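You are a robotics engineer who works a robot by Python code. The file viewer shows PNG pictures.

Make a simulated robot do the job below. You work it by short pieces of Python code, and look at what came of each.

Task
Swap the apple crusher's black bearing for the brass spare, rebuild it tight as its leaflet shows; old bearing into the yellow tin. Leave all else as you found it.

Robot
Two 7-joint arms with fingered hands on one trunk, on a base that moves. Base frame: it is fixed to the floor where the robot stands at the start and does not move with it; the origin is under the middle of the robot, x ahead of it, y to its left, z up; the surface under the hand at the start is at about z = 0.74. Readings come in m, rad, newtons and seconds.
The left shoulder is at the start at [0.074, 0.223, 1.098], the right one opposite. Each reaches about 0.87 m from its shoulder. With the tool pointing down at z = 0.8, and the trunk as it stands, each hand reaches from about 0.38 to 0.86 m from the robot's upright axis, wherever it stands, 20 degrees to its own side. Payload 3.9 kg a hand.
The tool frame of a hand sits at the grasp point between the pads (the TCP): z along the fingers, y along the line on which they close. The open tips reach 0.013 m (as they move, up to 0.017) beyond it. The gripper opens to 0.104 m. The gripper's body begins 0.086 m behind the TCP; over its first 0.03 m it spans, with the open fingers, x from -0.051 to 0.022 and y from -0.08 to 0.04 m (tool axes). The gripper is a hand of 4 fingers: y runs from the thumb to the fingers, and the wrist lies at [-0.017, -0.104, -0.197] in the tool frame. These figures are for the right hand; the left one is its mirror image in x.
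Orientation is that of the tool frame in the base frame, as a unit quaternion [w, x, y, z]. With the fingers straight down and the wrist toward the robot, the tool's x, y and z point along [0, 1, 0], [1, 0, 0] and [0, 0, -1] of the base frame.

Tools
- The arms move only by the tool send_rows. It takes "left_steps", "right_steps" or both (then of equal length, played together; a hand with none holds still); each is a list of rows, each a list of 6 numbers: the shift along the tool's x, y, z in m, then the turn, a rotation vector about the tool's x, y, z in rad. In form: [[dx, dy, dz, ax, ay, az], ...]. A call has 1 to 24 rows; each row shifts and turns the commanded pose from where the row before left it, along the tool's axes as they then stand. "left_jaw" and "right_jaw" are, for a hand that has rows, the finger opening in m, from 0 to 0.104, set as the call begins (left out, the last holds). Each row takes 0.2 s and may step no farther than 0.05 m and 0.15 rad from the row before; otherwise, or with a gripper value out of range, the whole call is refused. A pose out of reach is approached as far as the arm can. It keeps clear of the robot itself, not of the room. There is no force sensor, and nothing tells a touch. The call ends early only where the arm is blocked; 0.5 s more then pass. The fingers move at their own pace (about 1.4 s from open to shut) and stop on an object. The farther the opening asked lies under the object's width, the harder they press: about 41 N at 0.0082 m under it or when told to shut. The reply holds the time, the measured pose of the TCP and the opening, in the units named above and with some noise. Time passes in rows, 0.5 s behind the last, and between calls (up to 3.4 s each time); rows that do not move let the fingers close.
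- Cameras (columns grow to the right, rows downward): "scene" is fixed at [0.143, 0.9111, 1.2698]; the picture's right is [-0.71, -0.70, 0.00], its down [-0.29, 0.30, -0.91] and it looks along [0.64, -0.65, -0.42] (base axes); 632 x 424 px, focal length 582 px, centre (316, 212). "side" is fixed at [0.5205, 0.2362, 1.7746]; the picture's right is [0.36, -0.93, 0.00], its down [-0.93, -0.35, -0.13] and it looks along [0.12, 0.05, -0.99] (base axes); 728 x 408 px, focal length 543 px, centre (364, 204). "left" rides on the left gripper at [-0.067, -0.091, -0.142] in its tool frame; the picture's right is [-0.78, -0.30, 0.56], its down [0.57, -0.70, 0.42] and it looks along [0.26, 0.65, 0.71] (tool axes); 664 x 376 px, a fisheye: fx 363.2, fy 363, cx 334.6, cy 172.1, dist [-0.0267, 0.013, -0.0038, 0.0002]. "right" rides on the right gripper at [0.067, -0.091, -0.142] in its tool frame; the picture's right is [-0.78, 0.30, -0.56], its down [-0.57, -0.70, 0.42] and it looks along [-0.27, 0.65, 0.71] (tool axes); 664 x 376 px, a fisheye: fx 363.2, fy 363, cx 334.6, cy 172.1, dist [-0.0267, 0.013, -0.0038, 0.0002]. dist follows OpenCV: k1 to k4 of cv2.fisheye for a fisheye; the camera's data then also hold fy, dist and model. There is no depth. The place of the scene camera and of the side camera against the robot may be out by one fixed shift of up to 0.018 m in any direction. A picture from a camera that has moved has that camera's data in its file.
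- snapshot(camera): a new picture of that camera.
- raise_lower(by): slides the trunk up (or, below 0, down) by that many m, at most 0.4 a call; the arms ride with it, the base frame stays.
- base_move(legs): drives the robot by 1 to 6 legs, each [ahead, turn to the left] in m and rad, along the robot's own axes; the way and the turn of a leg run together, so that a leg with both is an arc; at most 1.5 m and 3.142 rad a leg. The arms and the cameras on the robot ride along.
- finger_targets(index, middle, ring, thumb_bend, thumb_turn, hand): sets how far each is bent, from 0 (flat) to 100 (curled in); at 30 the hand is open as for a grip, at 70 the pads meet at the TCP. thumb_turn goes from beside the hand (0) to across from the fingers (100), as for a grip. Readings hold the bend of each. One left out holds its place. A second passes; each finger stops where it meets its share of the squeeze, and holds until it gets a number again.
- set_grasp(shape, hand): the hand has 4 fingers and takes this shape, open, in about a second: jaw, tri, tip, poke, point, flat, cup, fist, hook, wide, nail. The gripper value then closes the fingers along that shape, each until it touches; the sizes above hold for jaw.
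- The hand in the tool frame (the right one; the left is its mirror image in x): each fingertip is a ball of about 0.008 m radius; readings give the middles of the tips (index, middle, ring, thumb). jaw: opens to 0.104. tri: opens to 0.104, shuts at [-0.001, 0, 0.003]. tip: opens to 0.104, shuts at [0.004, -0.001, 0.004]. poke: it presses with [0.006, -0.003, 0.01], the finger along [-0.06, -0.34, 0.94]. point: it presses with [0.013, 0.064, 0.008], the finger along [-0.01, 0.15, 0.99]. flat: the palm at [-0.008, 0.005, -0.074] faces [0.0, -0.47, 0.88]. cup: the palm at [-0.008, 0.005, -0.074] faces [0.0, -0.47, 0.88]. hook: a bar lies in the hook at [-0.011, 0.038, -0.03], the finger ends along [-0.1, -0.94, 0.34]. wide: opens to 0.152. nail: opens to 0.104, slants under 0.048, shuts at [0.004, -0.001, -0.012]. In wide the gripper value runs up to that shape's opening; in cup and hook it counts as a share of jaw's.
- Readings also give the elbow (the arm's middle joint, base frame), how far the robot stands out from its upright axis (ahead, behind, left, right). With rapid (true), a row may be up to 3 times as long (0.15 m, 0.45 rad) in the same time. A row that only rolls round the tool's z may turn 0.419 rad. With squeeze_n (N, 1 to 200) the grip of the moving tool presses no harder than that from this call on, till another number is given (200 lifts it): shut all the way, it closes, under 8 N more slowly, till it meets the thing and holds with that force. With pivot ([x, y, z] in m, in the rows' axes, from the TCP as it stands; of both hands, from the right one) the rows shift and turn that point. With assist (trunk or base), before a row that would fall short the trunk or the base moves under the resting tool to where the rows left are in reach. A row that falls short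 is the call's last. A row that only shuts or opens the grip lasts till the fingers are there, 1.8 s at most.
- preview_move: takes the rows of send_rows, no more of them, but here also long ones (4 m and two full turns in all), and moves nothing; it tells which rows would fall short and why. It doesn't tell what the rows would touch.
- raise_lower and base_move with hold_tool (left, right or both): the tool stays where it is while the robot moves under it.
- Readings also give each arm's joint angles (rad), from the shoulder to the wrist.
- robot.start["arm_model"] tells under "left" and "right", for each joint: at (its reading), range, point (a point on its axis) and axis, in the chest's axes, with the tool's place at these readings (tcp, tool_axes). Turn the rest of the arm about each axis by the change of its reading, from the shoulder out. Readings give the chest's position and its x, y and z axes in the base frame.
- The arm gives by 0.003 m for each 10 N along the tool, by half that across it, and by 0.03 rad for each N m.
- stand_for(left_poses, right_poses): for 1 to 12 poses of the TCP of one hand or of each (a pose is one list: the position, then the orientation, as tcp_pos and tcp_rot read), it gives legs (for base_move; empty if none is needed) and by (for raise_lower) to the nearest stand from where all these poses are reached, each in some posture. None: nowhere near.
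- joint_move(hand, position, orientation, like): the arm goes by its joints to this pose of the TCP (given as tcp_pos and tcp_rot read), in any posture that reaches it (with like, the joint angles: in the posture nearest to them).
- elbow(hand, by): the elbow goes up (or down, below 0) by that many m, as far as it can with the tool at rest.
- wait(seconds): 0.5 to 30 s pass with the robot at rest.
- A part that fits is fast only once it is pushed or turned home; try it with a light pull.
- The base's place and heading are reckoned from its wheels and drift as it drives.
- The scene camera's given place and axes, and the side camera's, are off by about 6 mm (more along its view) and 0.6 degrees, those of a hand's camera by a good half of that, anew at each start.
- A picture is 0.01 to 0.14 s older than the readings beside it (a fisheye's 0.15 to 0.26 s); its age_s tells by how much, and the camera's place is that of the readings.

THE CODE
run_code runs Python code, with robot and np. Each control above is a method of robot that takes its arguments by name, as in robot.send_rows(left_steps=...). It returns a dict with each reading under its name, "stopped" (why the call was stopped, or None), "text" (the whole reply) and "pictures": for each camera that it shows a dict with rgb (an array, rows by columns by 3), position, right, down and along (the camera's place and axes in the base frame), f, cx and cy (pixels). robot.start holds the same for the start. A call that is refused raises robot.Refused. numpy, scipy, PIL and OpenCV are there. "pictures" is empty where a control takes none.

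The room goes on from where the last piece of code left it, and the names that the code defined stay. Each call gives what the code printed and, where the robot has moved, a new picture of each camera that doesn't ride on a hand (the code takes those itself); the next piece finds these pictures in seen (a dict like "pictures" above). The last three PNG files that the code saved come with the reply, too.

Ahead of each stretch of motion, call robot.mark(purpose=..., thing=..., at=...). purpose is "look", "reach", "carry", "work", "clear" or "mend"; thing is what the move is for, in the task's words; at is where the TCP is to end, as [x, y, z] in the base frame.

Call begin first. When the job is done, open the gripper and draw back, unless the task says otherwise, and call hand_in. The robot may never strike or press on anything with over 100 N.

Request:
begin()

```text
The code runs in /workdir/runs/start0.
time_s: 0.0
left_tcp_pos: [0.4288, 0.3724, 1.0242]
left_tcp_rot: [0.001, 0.707, 0.707, 0.0]
left_opening: 0.1037
left_shape: jaw
left_bend: [30.0, 30.0, 30.0, 30.0, 98.0]
left_fingertips: [[-0.012, 0.0593, 0.003], [0.0113, 0.0606, 0.004], [0.0353, 0.06, -0.0002], [-0.0001, -0.0603, 0.0011]]
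left_joint angles: [0.188, 0.833, 0.503, 2.442, 1.031, -2.007, 0.436]
left_elbow: [0.1458, 0.4419, 0.9198]
right_tcp_pos: [0.502, -0.0546, 1.0441]
right_tcp_rot: [0.001, 0.707, 0.707, 0.0]
right_opening: 0.1035
right_shape: jaw
right_bend: [30.0, 30.0, 30.0, 30.0, 98.0]
right_fingertips: [[0.0119, 0.0582, 0.0025], [-0.0111, 0.0604, 0.004], [-0.0359, 0.0591, -0.0001], [-0.0002, -0.0594, 0.0011]]
right_joint angles: [1.401, 1.031, -0.813, 1.951, -1.944, 1.684, -2.023]
right_elbow: [0.3209, -0.395, 1.1479]
trunk travel left (down, up): [-0.55, 0.39]
robot x, y, heading: [0.0009, -0.0056, -0.003]
stands out: [0.58, 0.235, 0.522, 0.464]
chest position: [0.0, -0.0009, 1.0969]
chest axes: [[1.0, 0.0, -0.0002], [0.0, 1.0, -0.0001], [0.0002, 0.0001, 1.0]]
at 0 s; pictures: scene, side
```

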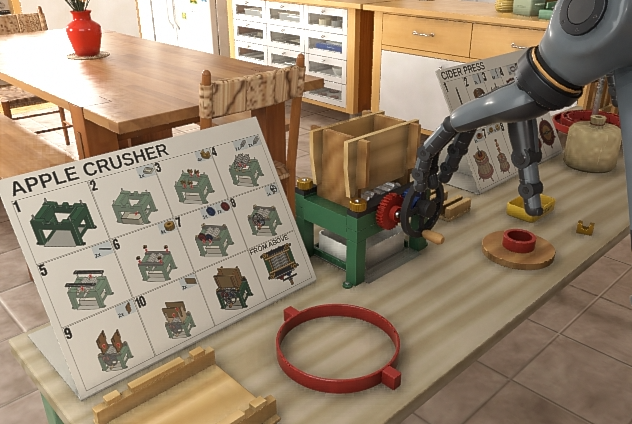

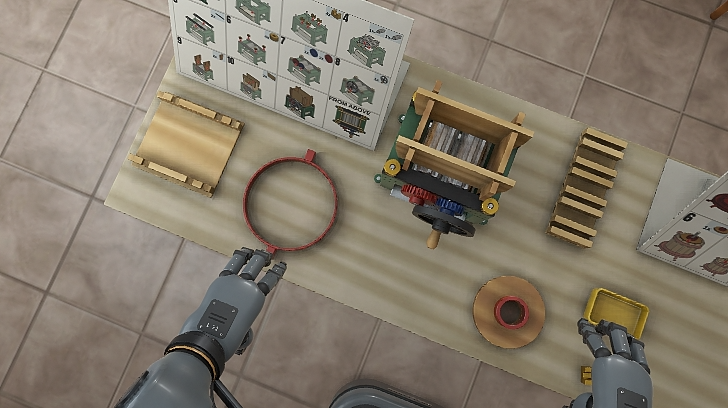

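```python
from PIL import Image
import cv2, os
print(robot.start.keys())
print(robot.start['arm_model'])
P={}
for c in ['scene','side','left','right']:
    r=robot.snapshot(camera=c)
    P[c]=r['pictures'][c]
    print(c,{k:v for k,v in P[c].items() if k!='rgb'})
def save(p,name,box=None,s=2):
    im=Image.fromarray(p['rgb'] if isinstance(p,dict) else p)
    if box: im=im.crop(box)
    im=im.resize((int(im.width*s),int(im.height*s)),Image.LANCZOS)
    im.save(name)
save(P['scene'],'a.png',(0,110,330,400),4)
save(P['left'],'b.png',None,2)
save(P['right'],'c.png',None,2)
print(os.getcwd())
```

```text
dict_keys(['stopped', 'text', 'time_s', 'left_tcp_pos', 'left_tcp_rot', 'left_opening', 'left_shape', 'left_bend', 'left_fingertips', 'left_joint angles', 'left_elbow', 'right_tcp_pos', 'right_tcp_rot', 'right_opening', 'right_shape', 'right_bend', 'right_fingertips', 'right_joint angles', 'right_elbow', 'trunk travel left (down, up)', 'robot x, y, heading', 'stands out', 'chest position', 'chest axes', 'pictures', 'arm_model'])
{'left': {'at': [0.18867, 0.83217, 0.50231, 2.44137, 1.03079, -2.00695, 0.43686], 'range': [[-1.15192, 2.96706], [-0.40143, 2.56563], [-2.56563, 2.56563], [0.03491, 2.51327], [-2.86234, 2.86234], [-2.00713, 2.00713], [-3.00197, 3.00197]], 'point': [[0.0698, 0.1535, 0.0001], [0.0737, 0.2229, 0.0004], [0.0877, 0.2866, -0.0567], [0.1447, 0.4436, -0.1748], [0.2102, 0.4222, -0.0852], [0.3241, 0.3891, 0.1233], [0.3572, 0.3891, 0.0793]], 'axis': [[0.0, -0.9553, -0.2956], [0.9822, -0.0555, 0.1794], [-0.1618, -0.7349, 0.6586], [0.5565, -0.6191, -0.5541], [-0.4015, 0.3835, -0.8317], [-0.3378, -0.9061, -0.2548], [-0.602, -0.0001, 0.7985]], 'slides': [False, False, False, False, False, False, False], 'tcp': [0.4285, 0.3723, -0.0733], 'tool_axes': [[0.0, 1.0, 0.0001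], [1.0, 0.0, 0.0002], [0.0002, 0.0001, -1.0]]}, 'right': {'at': [1.40167, 1.03166, -0.8128, 1.95163, -1.94499, 1.68407, -2.02301], 'range': [[-1.15192, 2.96706], [-0.40143, 2.56563], [-2.56563, 2.56563], [0.03491, 2.51327], [-2.86234, 2.86234], [-2.00713, 2.00713], [-3.00197, 3.00197]], 'point': [[0.0698, -0.1536, 0.0001], [0.0901, -0.2181, 0.0164], [0.1537, -0.2767, 0.0231], [0.3199, -0.3927, 0.0511], [0.3771, -0.3063, 0.0962], [0.3975, -0.0723, 0.1443], [0.4306, -0.0723, 0.1004]], 'axis': [[0.0, -0.9554, 0.2954], [-0.1681, -0.2912, -0.9418], [0.7334, -0.6753, 0.0779], [-0.3307, -0.2544, 0.9088], [0.2788, 0.8937, 0.3516], [-0.7183, 0.4371, -0.5413], [0.6019, 0.0, -0.7986]], 'slides': [False, False, False, False, False, False, False], 'tcp': [0.502, -0.0554, -0.0522], 'tool_axes': [[0.0, 1.0, 0.0001], [1.0, 0.0, 0.0001], [0.0001, 0.0001, -1.0]]}}
scene {'position': array([0.143 , 0.9111, 1.2698]), 'right': array([-0.7125, -0.7016,  0.    ]), 'down': array([-0.2935,  0.2981, -0.9083]), 'along': array([ 0.6373, -0.6472, -0.4184]), 'f': 582.5, 'cx': 316.0, 'cy': 212.0, 'age_s': 0.12}
side {'position': array([0.5205, 0.2362, 1.7746]), 'right': array([ 0.3565, -0.9343,  0.    ]), 'down': array([-0.9261, -0.3534, -0.1318]), 'along': array([ 0.1231,  0.047 , -0.9913]), 'f': 543.3, 'cx': 364.0, 'cy': 204.0, 'age_s': 0.079}
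left {'position': array([0.3371, 0.3056, 1.1665]), 'right': array([-0.2971, -0.7759, -0.5565]), 'down': array([-0.7009,  0.5731, -0.4247]), 'along': array([ 0.6484,  0.2639, -0.7141]), 'f': 363.2, 'cx': 334.6, 'cy': 172.1, 'fy': 363.0, 'dist': array([-0.0267,  0.013 , -0.0038,  0.0002]), 'model': 'fisheye', 'age_s': 0.209}
right {'position': array([0.4096, 0.0124, 1.1874]), 'right': array([ 0.2954, -0.7761,  0.5572]), 'down': array([-0.7011, -0.5723, -0.4254]), 'along': array([ 0.6489, -0.265 , -0.7131]), 'f': 363.2, 'cx': 334.6, 'cy': 172.1, 'fy': 363.0, 'dist': array([-0.0267,  0.013 , -0.0038,  0.0002]), 'model': 'fisheye', 'age_s': 0.214}
/workdir/runs/start0
at 0 s; pictures: a.png, b.png, c.png
```

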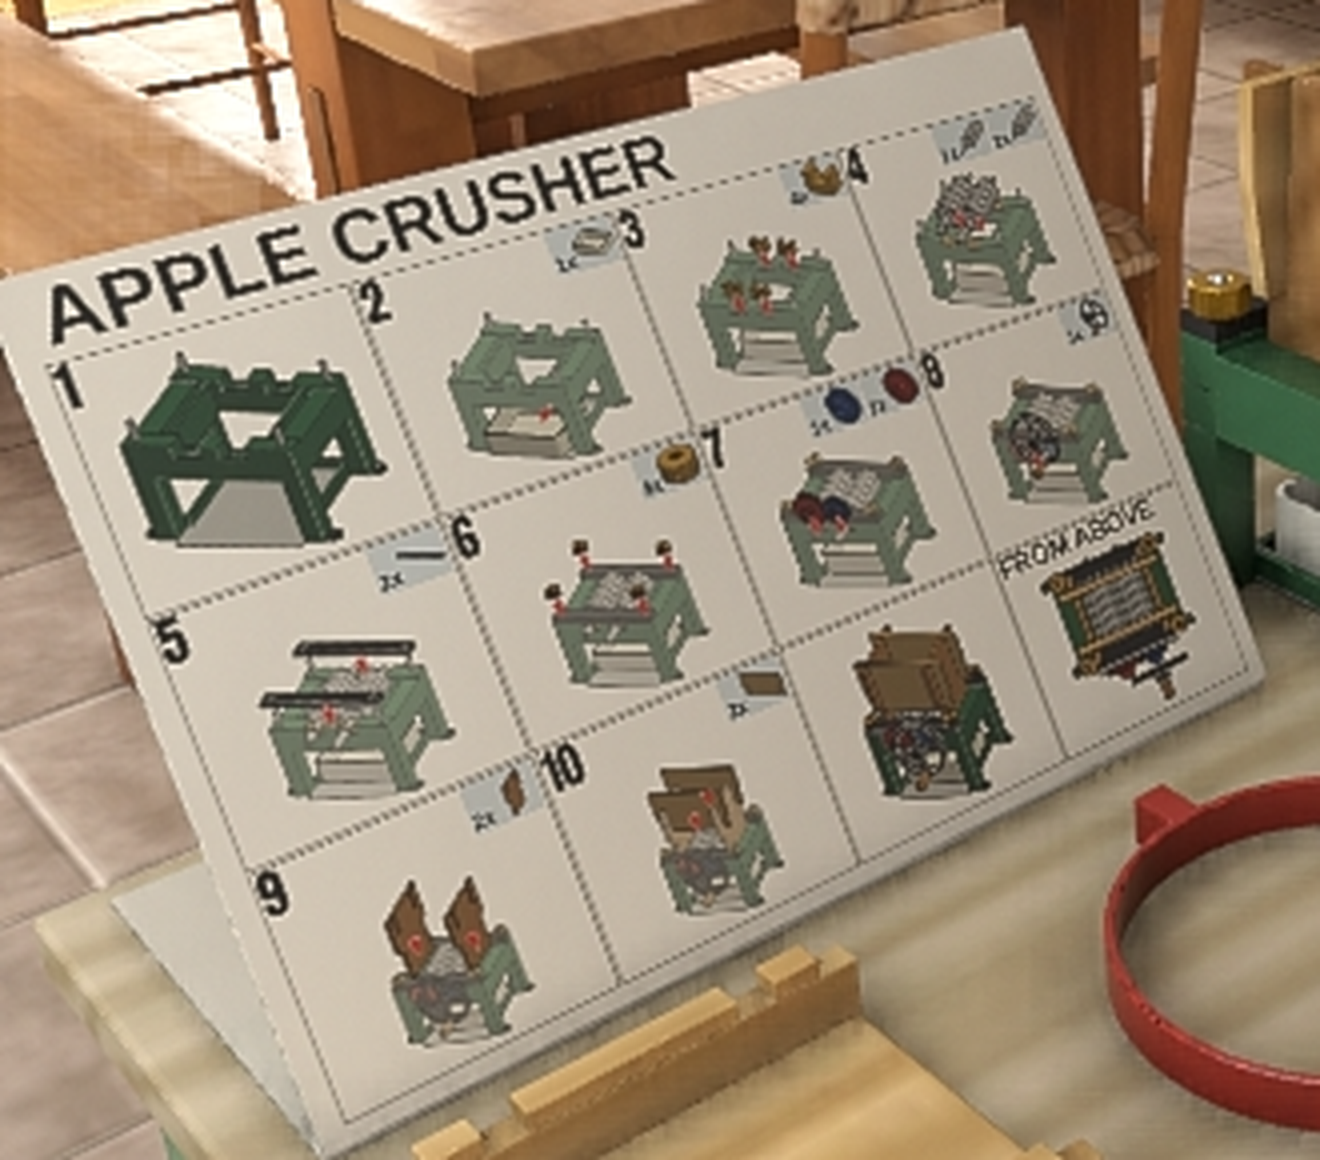

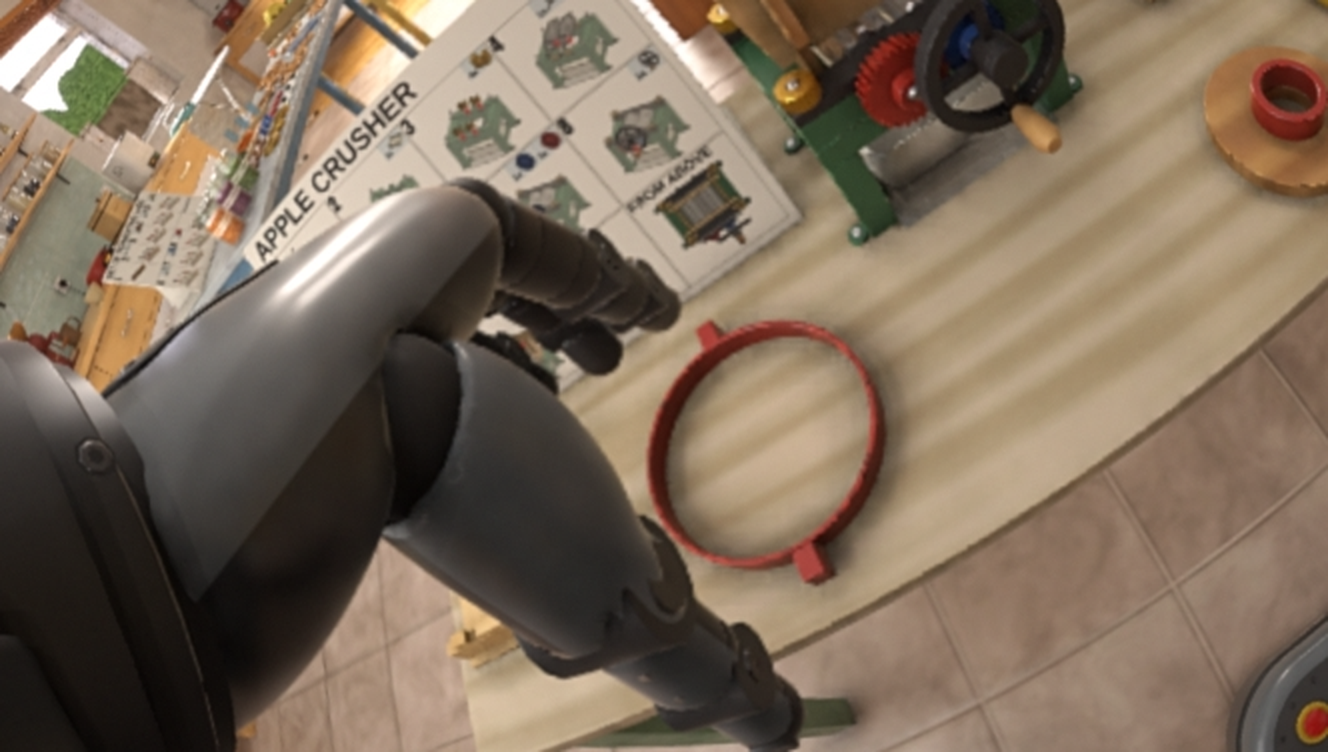

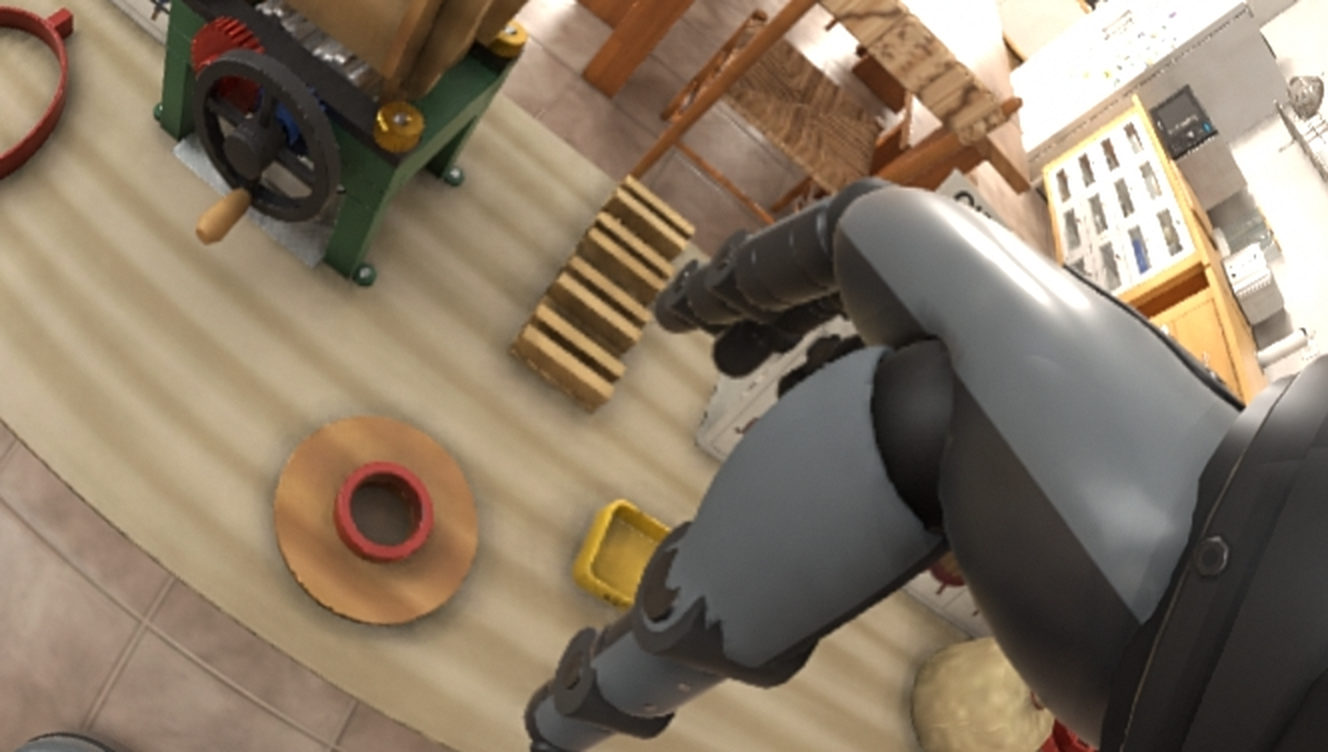

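```python
def avg(c,n=6):
    ims=[]
    for i in range(n):
        p=robot.snapshot(camera=c)['pictures'][c]
        ims.append(p['rgb'].astype(float))
    p=dict(p); p['rgb']=np.clip(np.mean(ims,0)+.5,0,255).astype(np.uint8)
    return p
for c in P: P[c]=avg(c,8)
P0=dict(P)
save(P['side'],'a.png',(360,65,550,260),6)
save(P['scene'],'b.png',(280,95,480,300),6)
save(P['side'],'c.png',(160,0,420,160),5)
```

```text
at 0 s; pictures: a.png, b.png, c.png
```

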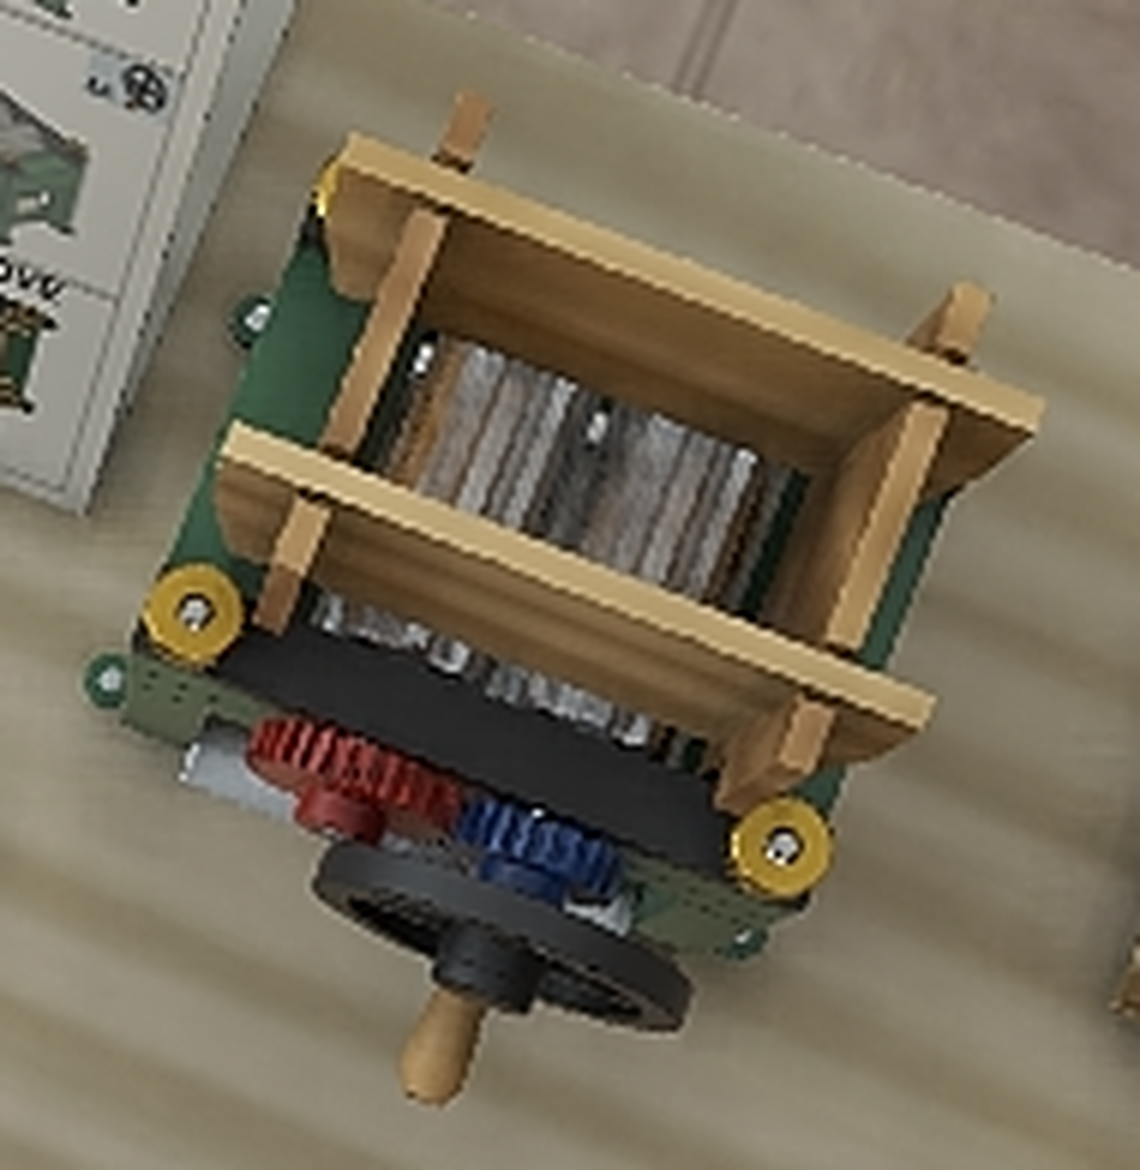

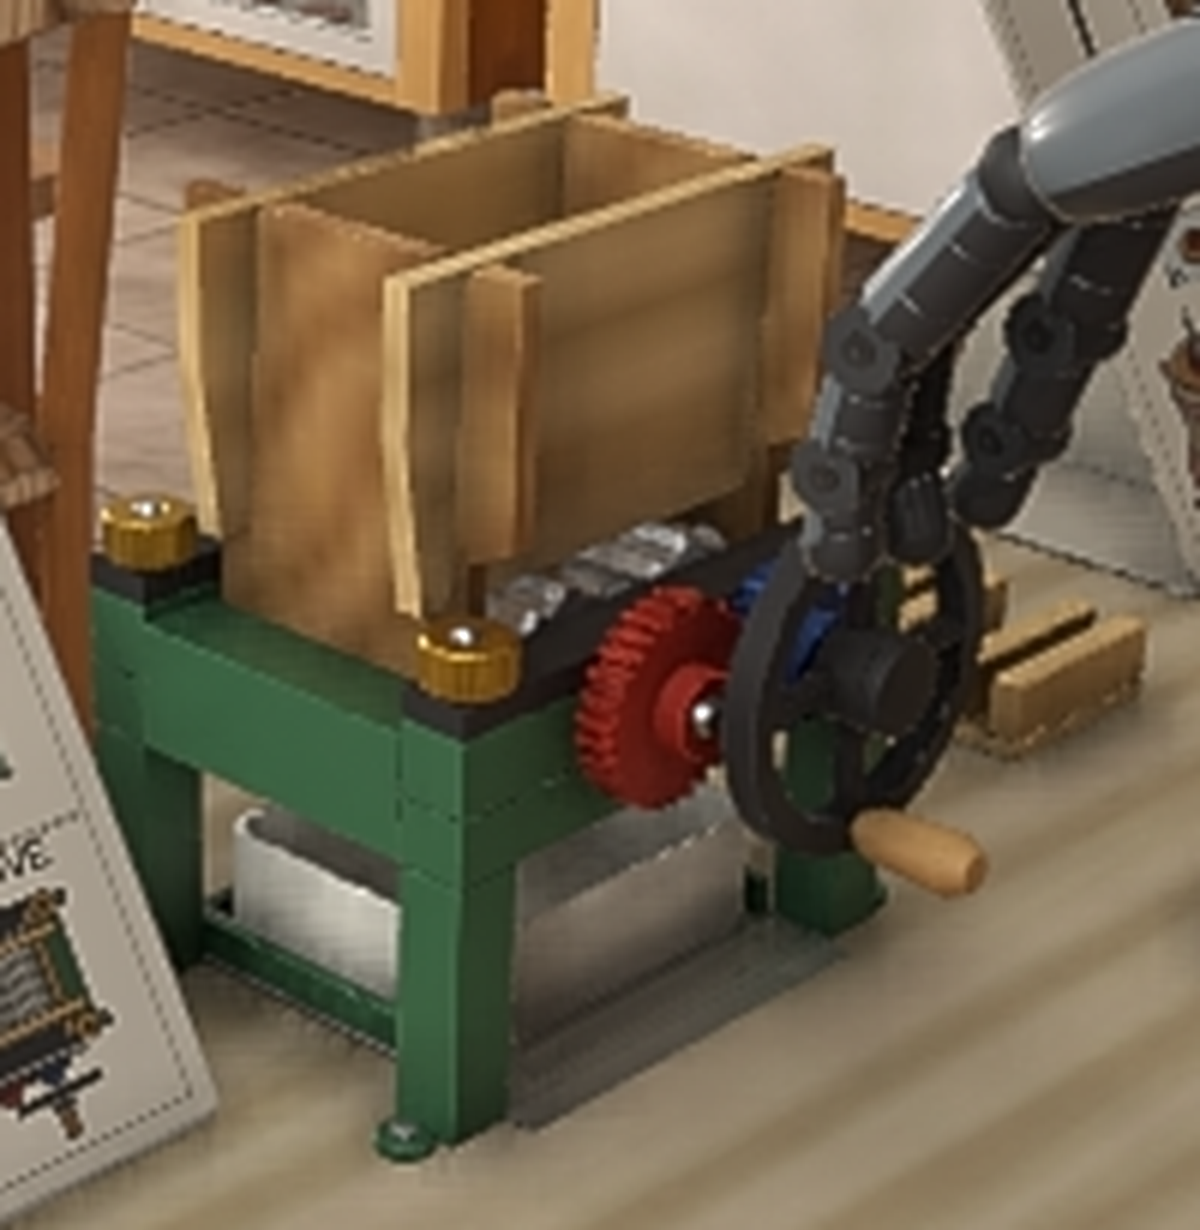

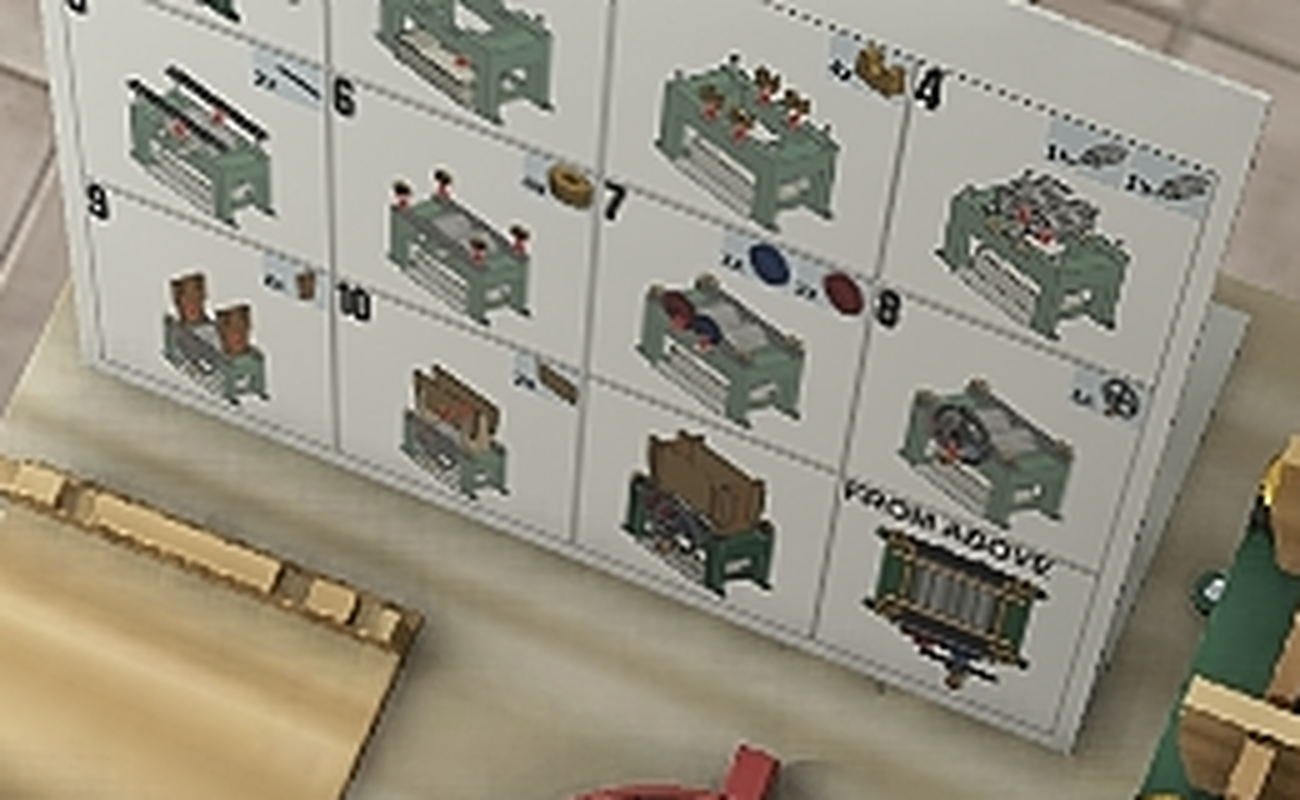

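```python
save(P['side'],'a.png',(460,110,728,408),4)
save(P['scene'],'b.png',(420,40,632,290),5)
save(P['side'],'c.png',(100,70,360,280),5)
```

```text
at 0 s; pictures: a.png, b.png, c.png
```

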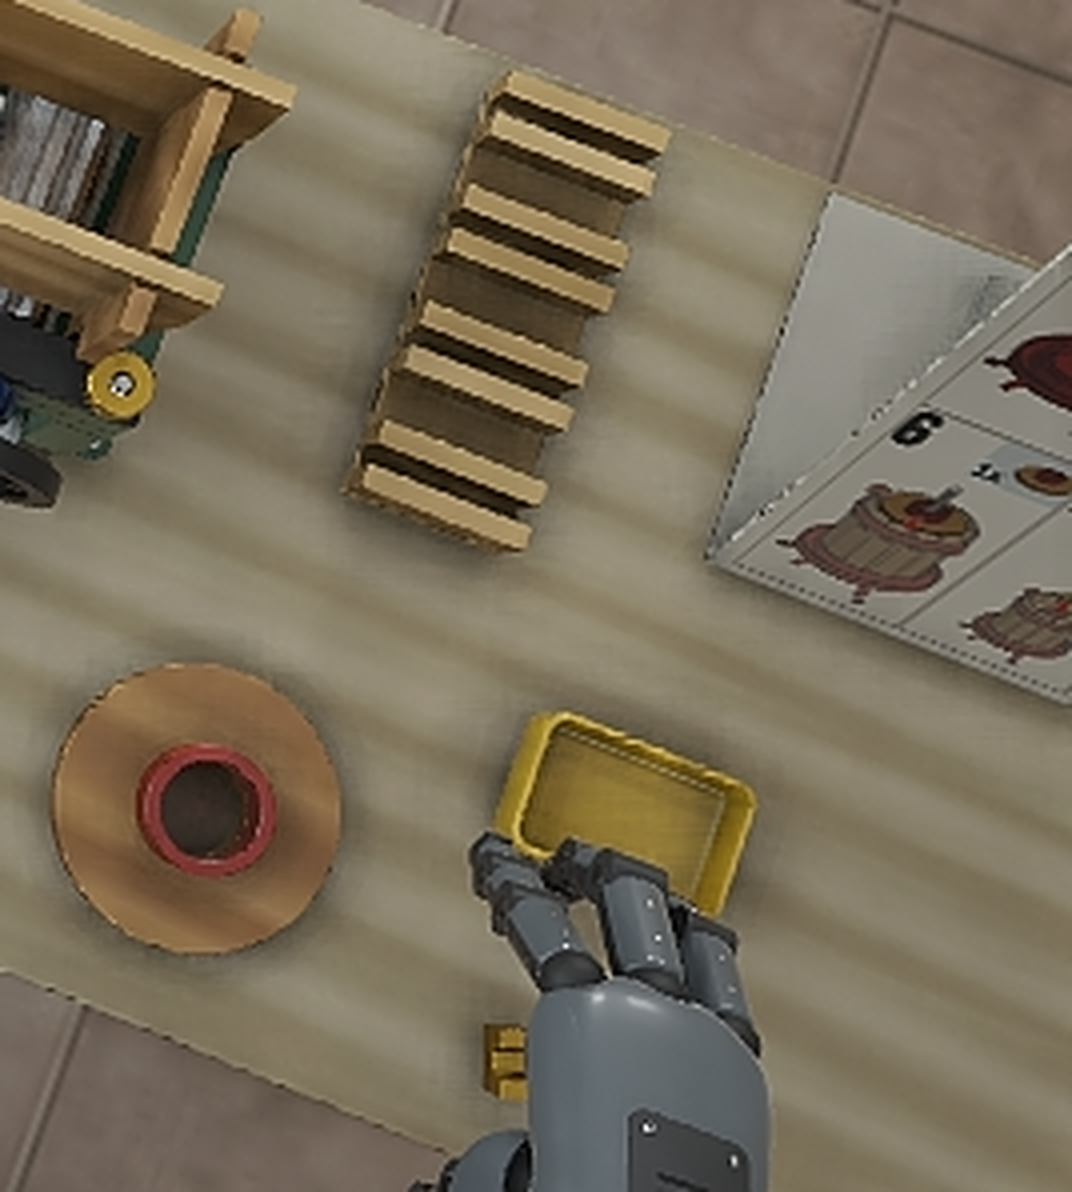

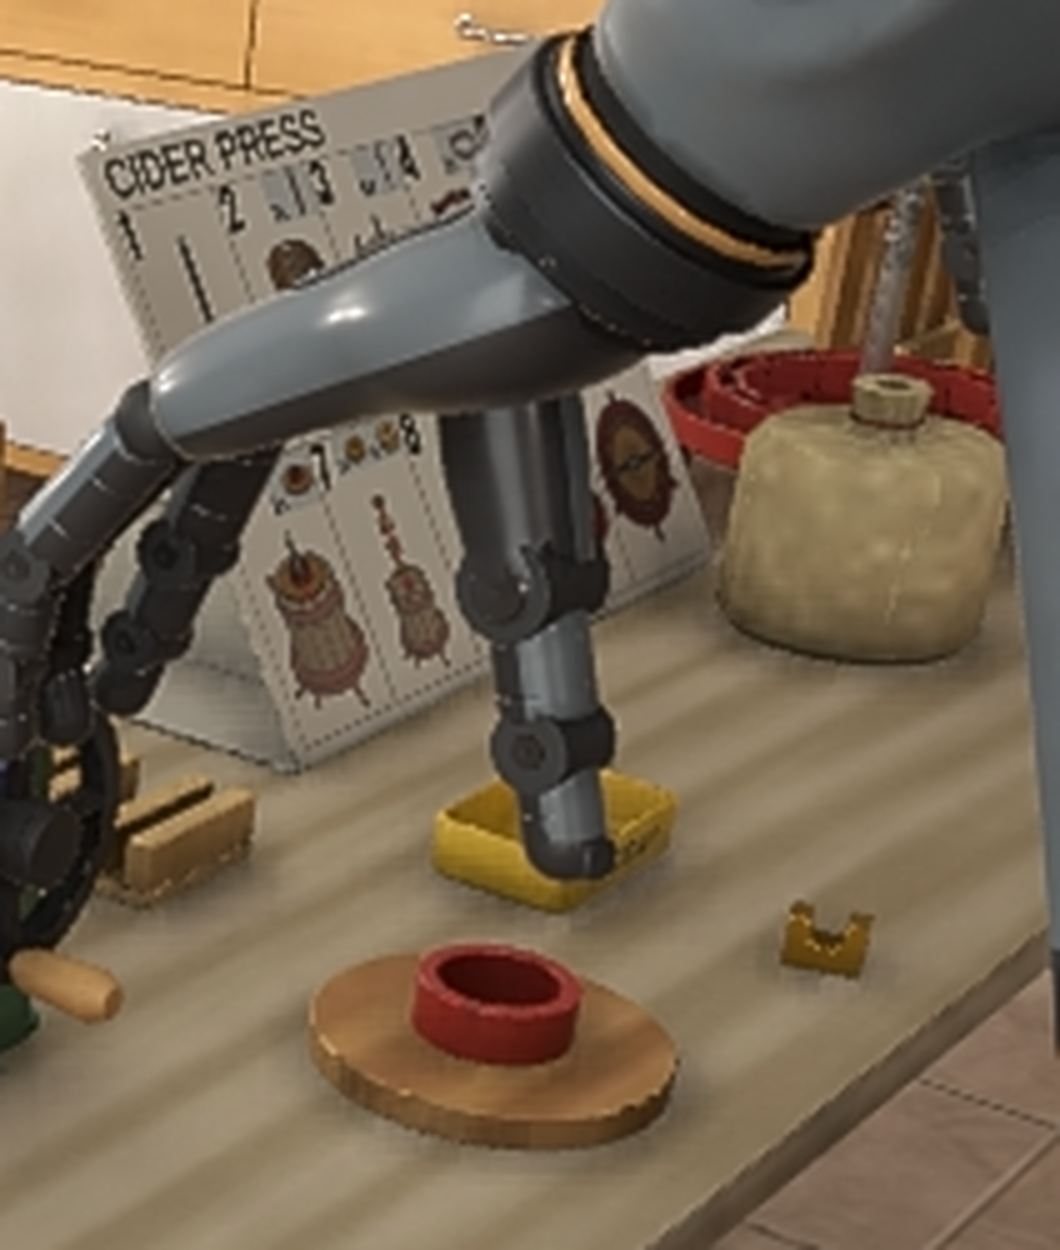

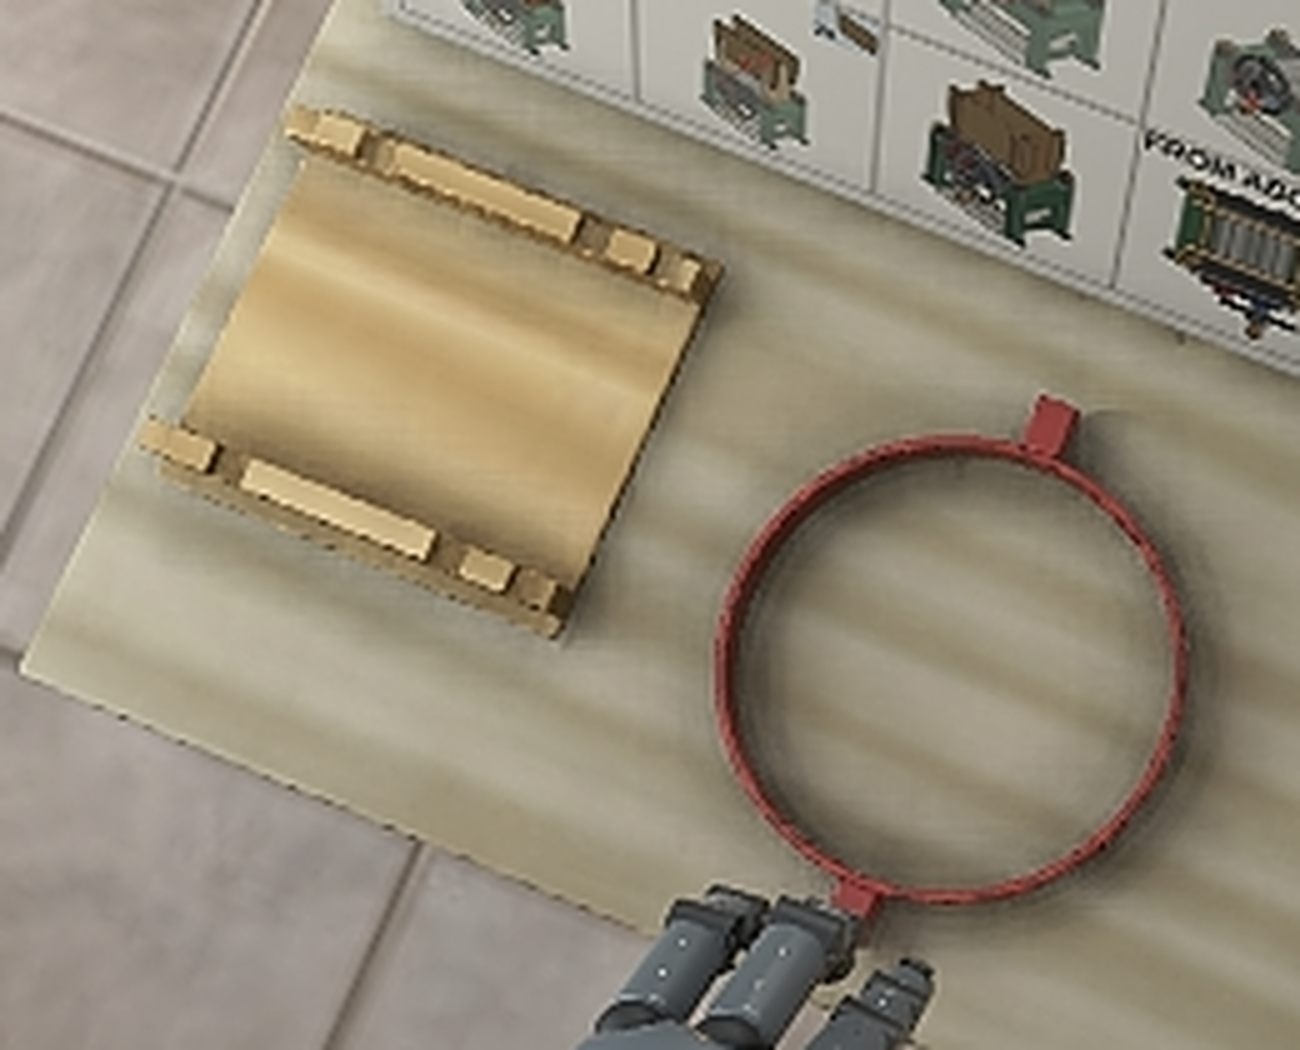

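```python
src=np.float32([[-1,180],[256,117],[316,281],[81,399]])
W,H=1400,1100
M=cv2.getPerspectiveTransform(src,np.float32([[0,0],[W,0],[W,H],[0,H]]))
im=cv2.warpPerspective(P['scene']['rgb'],M,(W,H),flags=cv2.INTER_LANCZOS4)
Image.fromarray(im).save('a.png')
save(P['scene'],'b.png',(70,330,300,424),6)
save(P['left'],'c.png',(200,0,560,140),4)
```

```text
at 0 s; pictures: a.png, b.png, c.png
```

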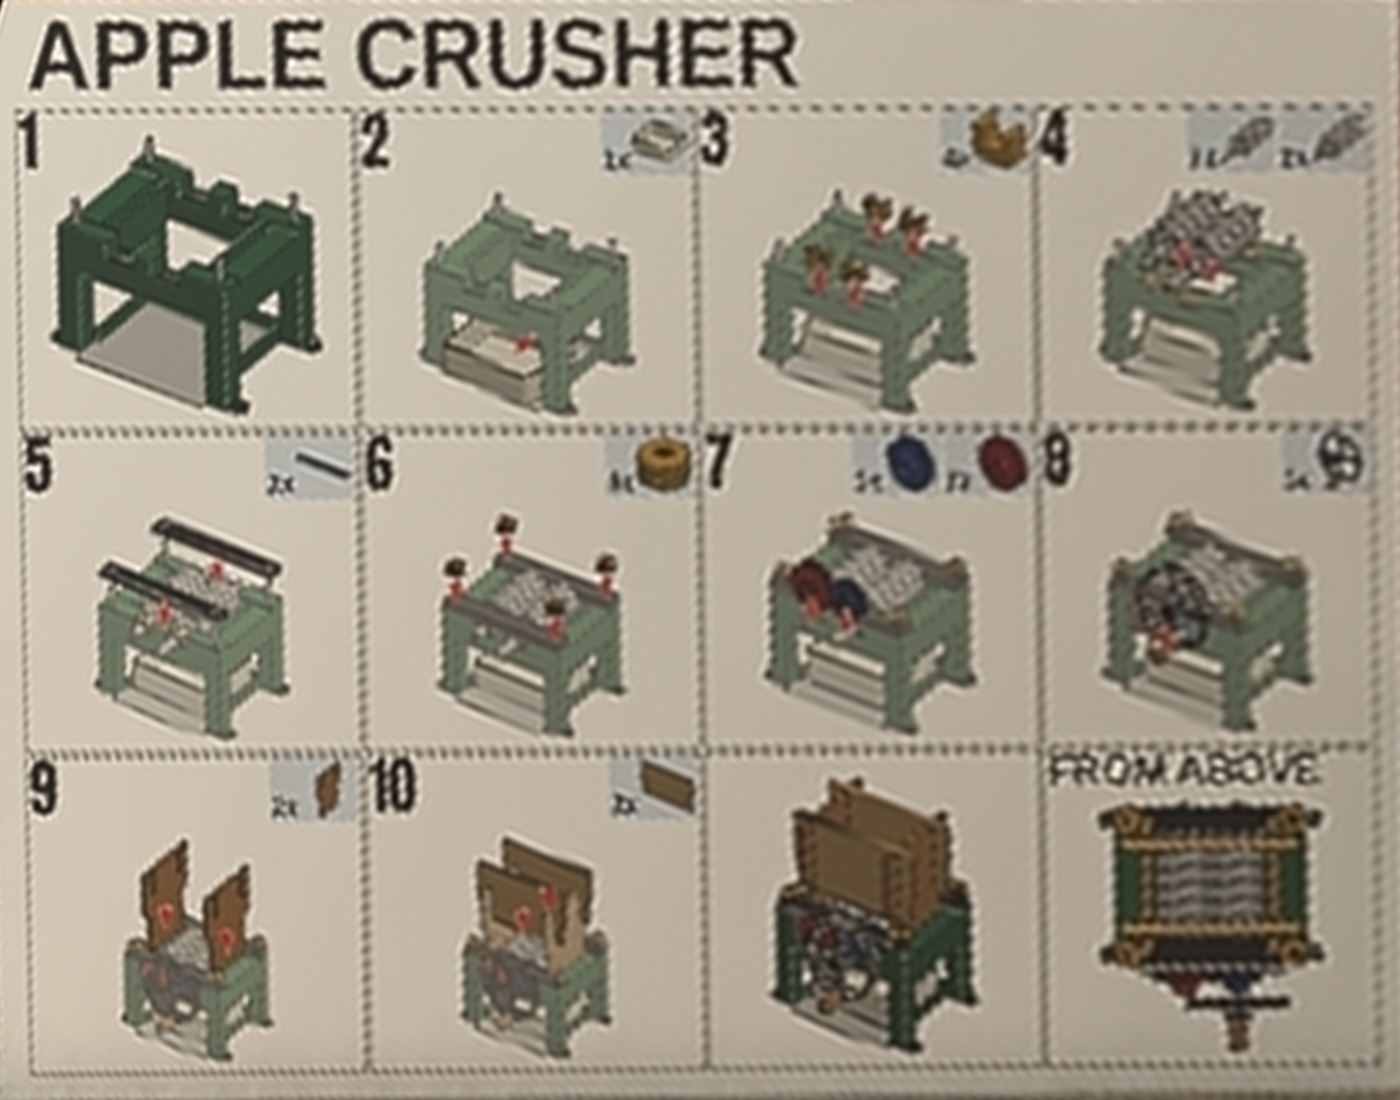

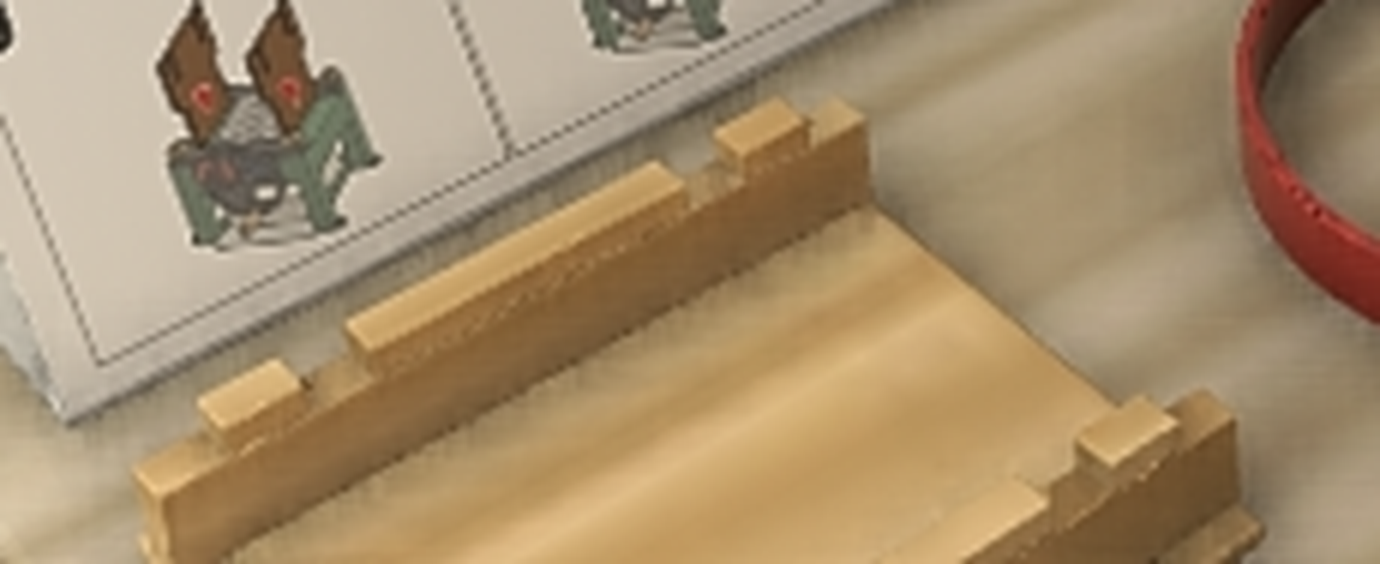

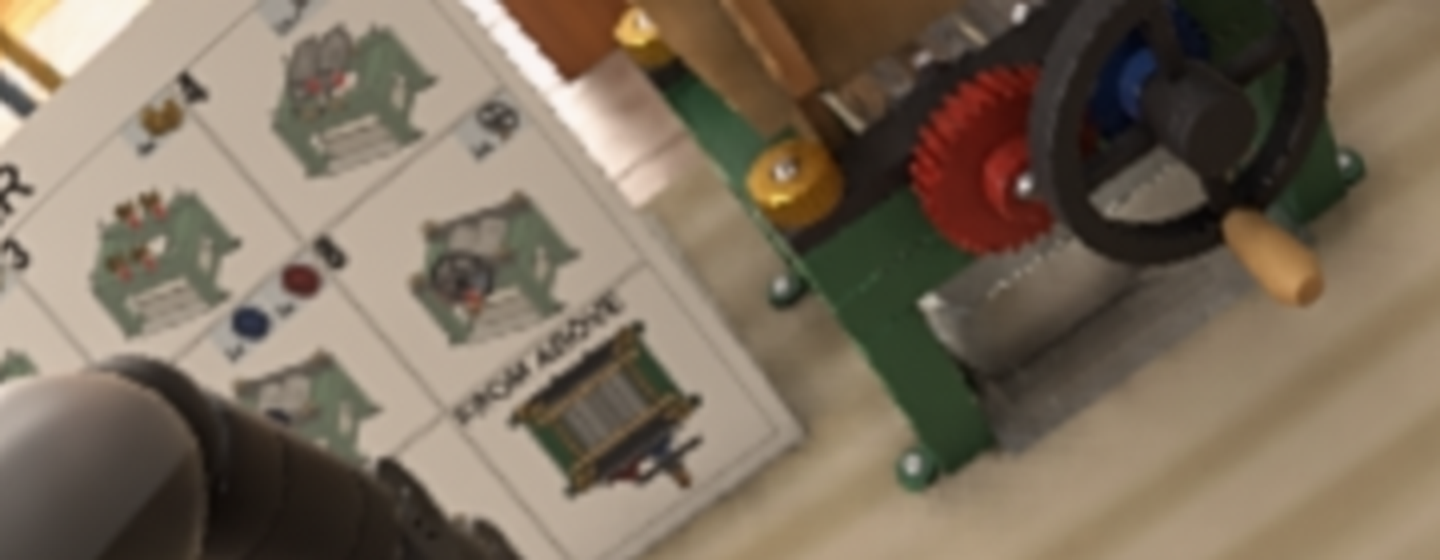

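```python
from scipy.spatial.transform import Rotation as Rot
from scipy.optimize import least_squares
np.set_printoptions(precision=4,suppress=True,linewidth=160)
def camR(p): 
    return np.array([p['right'],p['down'],p['along']],float).T
def proj(p,X):
    X=np.asarray(X,float); d=(X-np.asarray(p['position']))@camR(p)
    if p.get('model')=='fisheye':
        r=np.hypot(d[...,0],d[...,1]); th=np.arctan2(r,d[...,2]); k=p['dist']
        td=th*(1+k[0]*th**2+k[1]*th**4+k[2]*th**6+k[3]*th**8); s=td/np.maximum(r,1e-12)
        return np.stack([p['cx']+p['f']*s*d[...,0],p['cy']+p['fy']*s*d[...,1]],-1)
    return np.stack([p['cx']+p['f']*d[...,0]/d[...,2],p['cy']+p['f']*d[...,1]/d[...,2]],-1)
def ray(p,u,v):
    u=np.asarray(u,float); v=np.asarray(v,float)
    x=(u-p['cx'])/p['f']; y=(v-p['cy'])/p.get('fy',p['f'])
    if p.get('model')=='fisheye':
        td=np.hypot(x,y); th=td.copy(); k=p['dist']
        for i in range(12): th=td/(1+k[0]*th**2+k[1]*th**4+k[2]*th**6+k[3]*th**8)
        s=np.sin(th)/np.maximum(td,1e-12); d=np.stack([x*s,y*s,np.cos(th)],-1)
    else:
        d=np.stack([x,y,np.ones_like(x)],-1); d=d/np.linalg.norm(d,axis=-1,keepdims=True)
    return d@camR(p).T
def onz(p,u,v,z):
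    d=ray(p,u,v); o=np.asarray(p['position']); return o+d*((z-o[2])/d[...,2])[...,None]
def onplane(p,u,v,ax,val):
    d=ray(p,u,v); o=np.asarray(p['position']); return o+d*((val-o[ax])/d[...,ax])[...,None]
def tri(obs):
    A=np.zeros((3,3));b=np.zeros(3)
    for p,u,v in obs:
        d=ray(p,u,v); Mx=np.eye(3)-np.outer(d,d); A+=Mx; b+=Mx@np.asarray(p['position'])
    X=np.linalg.solve(A,b)
    return X,[ (proj(p,X)-[u,v]).round(1).tolist() for p,u,v in obs]
from PIL import ImageDraw
def zoom(p,name,box,s,pts=None,lines=None,step=10,gamma=1.0):
    a=p['rgb']
    if gamma!=1: a=(255*(a/255.)**gamma).astype(np.uint8)
    im=Image.fromarray(a).crop(box); im=im.resize((int(im.width*s),int(im.height*s)),Image.BICUBIC)
    d=ImageDraw.Draw(im)
    f=lambda q:((q[0]-box[0])*s,(q[1]-box[1])*s)
    if step:
      for u in range((box[0]//step+1)*step,box[2],step):
        x=(u-box[0])*s; d.line([(x,0),(x,8)],fill=(0,255,255)); d.text((x+2,8),str(u),fill=(0,255,255))
      for v in range((box[1]//step+1)*step,box[3],step):
        y=(v-box[1])*s; d.line([(0,y),(8,y)],fill=(0,255,255)); d.text((10,y-4),str(v),fill=(0,255,255))
    if pts is not None:
        for X in pts:
            x,y=f(proj(p,X)); d.line([(x-5,y),(x+5,y)],fill=(255,0,255)); d.line([(x,y-5),(x,y+5)],fill=(255,0,255))
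    if lines is not None:
        for L in lines:
            L=np.asarray(L,float); Q=np.concatenate([np.linspace(L[i],L[i+1],6) for i in range(len(L)-1)])
            d.line([f(q) for q in proj(p,Q)],fill=(0,255,255),width=1)
    if name: im.save(name)
    return im
S=lambda x,y:(P['side'],360+x/6,65+y/6)
C=lambda x,y:(P['scene'],280+x/6,95+y/6)
Lf=lambda x,y:(P['left'],200+x/4,y/4)
Rg=lambda x,y:(P['right'],x/2,y/2)
for n,o in dict(nutFL=[S(196,612),C(463,637),Lf(786,170)],nutFR=[S(782,846),Rg(400,119)],nutBL=[C(148,510),Lf(640,22)],
   boltFL=[S(108,680),C(404,1133),Lf(912,465)],boltFR=[S(742,940),Lf(1347,160),Rg(365,273)],boltBL=[S(256,318),Lf(783,286)],
   handle=[S(428,1085),C(975,875),Lf(1305,290),Rg(207,233)],
   fbL=[S(233,438),C(397,283)],fbR=[S(928,708),C(822,150)],bbL=[S(350,150),C(190,215)],bbR=[S(1037,415),C(618,97)]).items():
    print(n,*tri(o))
zoom(P['right'],'a.png',(60,0,280,160),6)
```

```text
nutFL [0.6998 0.2591 0.8935] [[-2.9, 1.9], [-3.3, 0.8], [3.5, -4.8]]
nutFR [0.6935 0.0932 0.9007] [[-5.9, 1.4], [8.4, 0.3]]
nutBL [0.8047 0.2669 0.9048] [[-0.1, -0.1], [0.2, 0.1]]
boltFL [0.698  0.2805 0.7493] [[-2.6, 2.2], [-3.4, 0.6], [2.9, -4.2]]
boltFR [0.6917 0.0714 0.7506] [[-6.1, 0.6], [-1.2, -2.4], [5.7, 3.0]]
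boltBL [0.8374 0.2788 0.7341] [[-1.6, -0.8], [1.7, -1.0]]
handle [0.6026 0.1529 0.8199] [[-6.3, 3.4], [-3.9, -0.2], [1.1, -5.1], [4.8, 3.3]]
fbL [0.7255 0.2579 0.9886] [[0.8, 2.7], [-2.5, -0.6]]
fbR [0.7222 0.0755 0.9878] [[0.7, 3.1], [-2.6, -0.4]]
bbL [0.8042 0.2559 0.9901] [[0.9, 2.9], [-2.6, -0.8]]
bbR [0.8005 0.0738 0.9892] [[0.8, 3.4], [-2.8, -0.5]]
at 0 s; pictures: a.png
```

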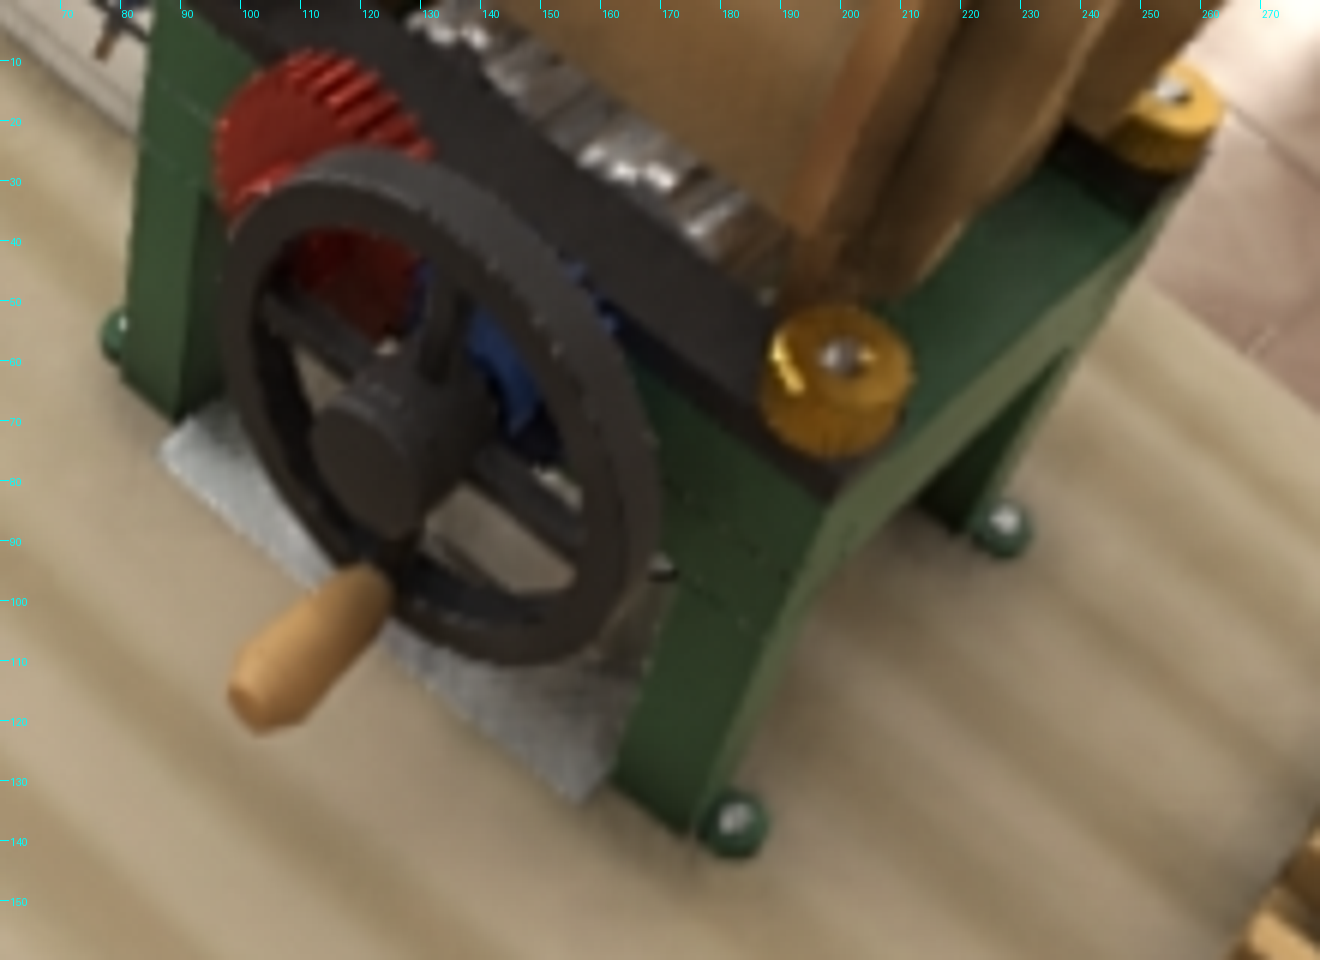

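```python
def q2R(q): return Rot.from_quat([q[1],q[2],q[3],q[0]]).as_matrix()
def R2q(R):
    q=Rot.from_matrix(R).as_quat(); return [float(q[3]),float(q[0]),float(q[1]),float(q[2])]
def pose(r,h): return np.array(r[h+'_tcp_pos'],float),q2R(r[h+'_tcp_rot'])
def tips(r,h):
    p,R=pose(r,h); return p+np.array(r[h+'_fingertips'])@R.T
r0=robot.snapshot(camera='left'); print(r0.keys()); print(r0['text'])
r0=robot.start
T=np.vstack([tips(r0,'left'),tips(r0,'right')])
zoom(P['scene'],'a.png',(390,130,570,240),7,pts=T)
zoom(P['right'],'b.png',(240,90,460,376),4,pts=T)
zoom(P['left'],'c.png',(220,90,440,376),4,pts=T)
```

```text
dict_keys(['stopped', 'text', 'taken', 'pictures'])
taken
at 0 s; pictures: a.png, b.png, c.png
```

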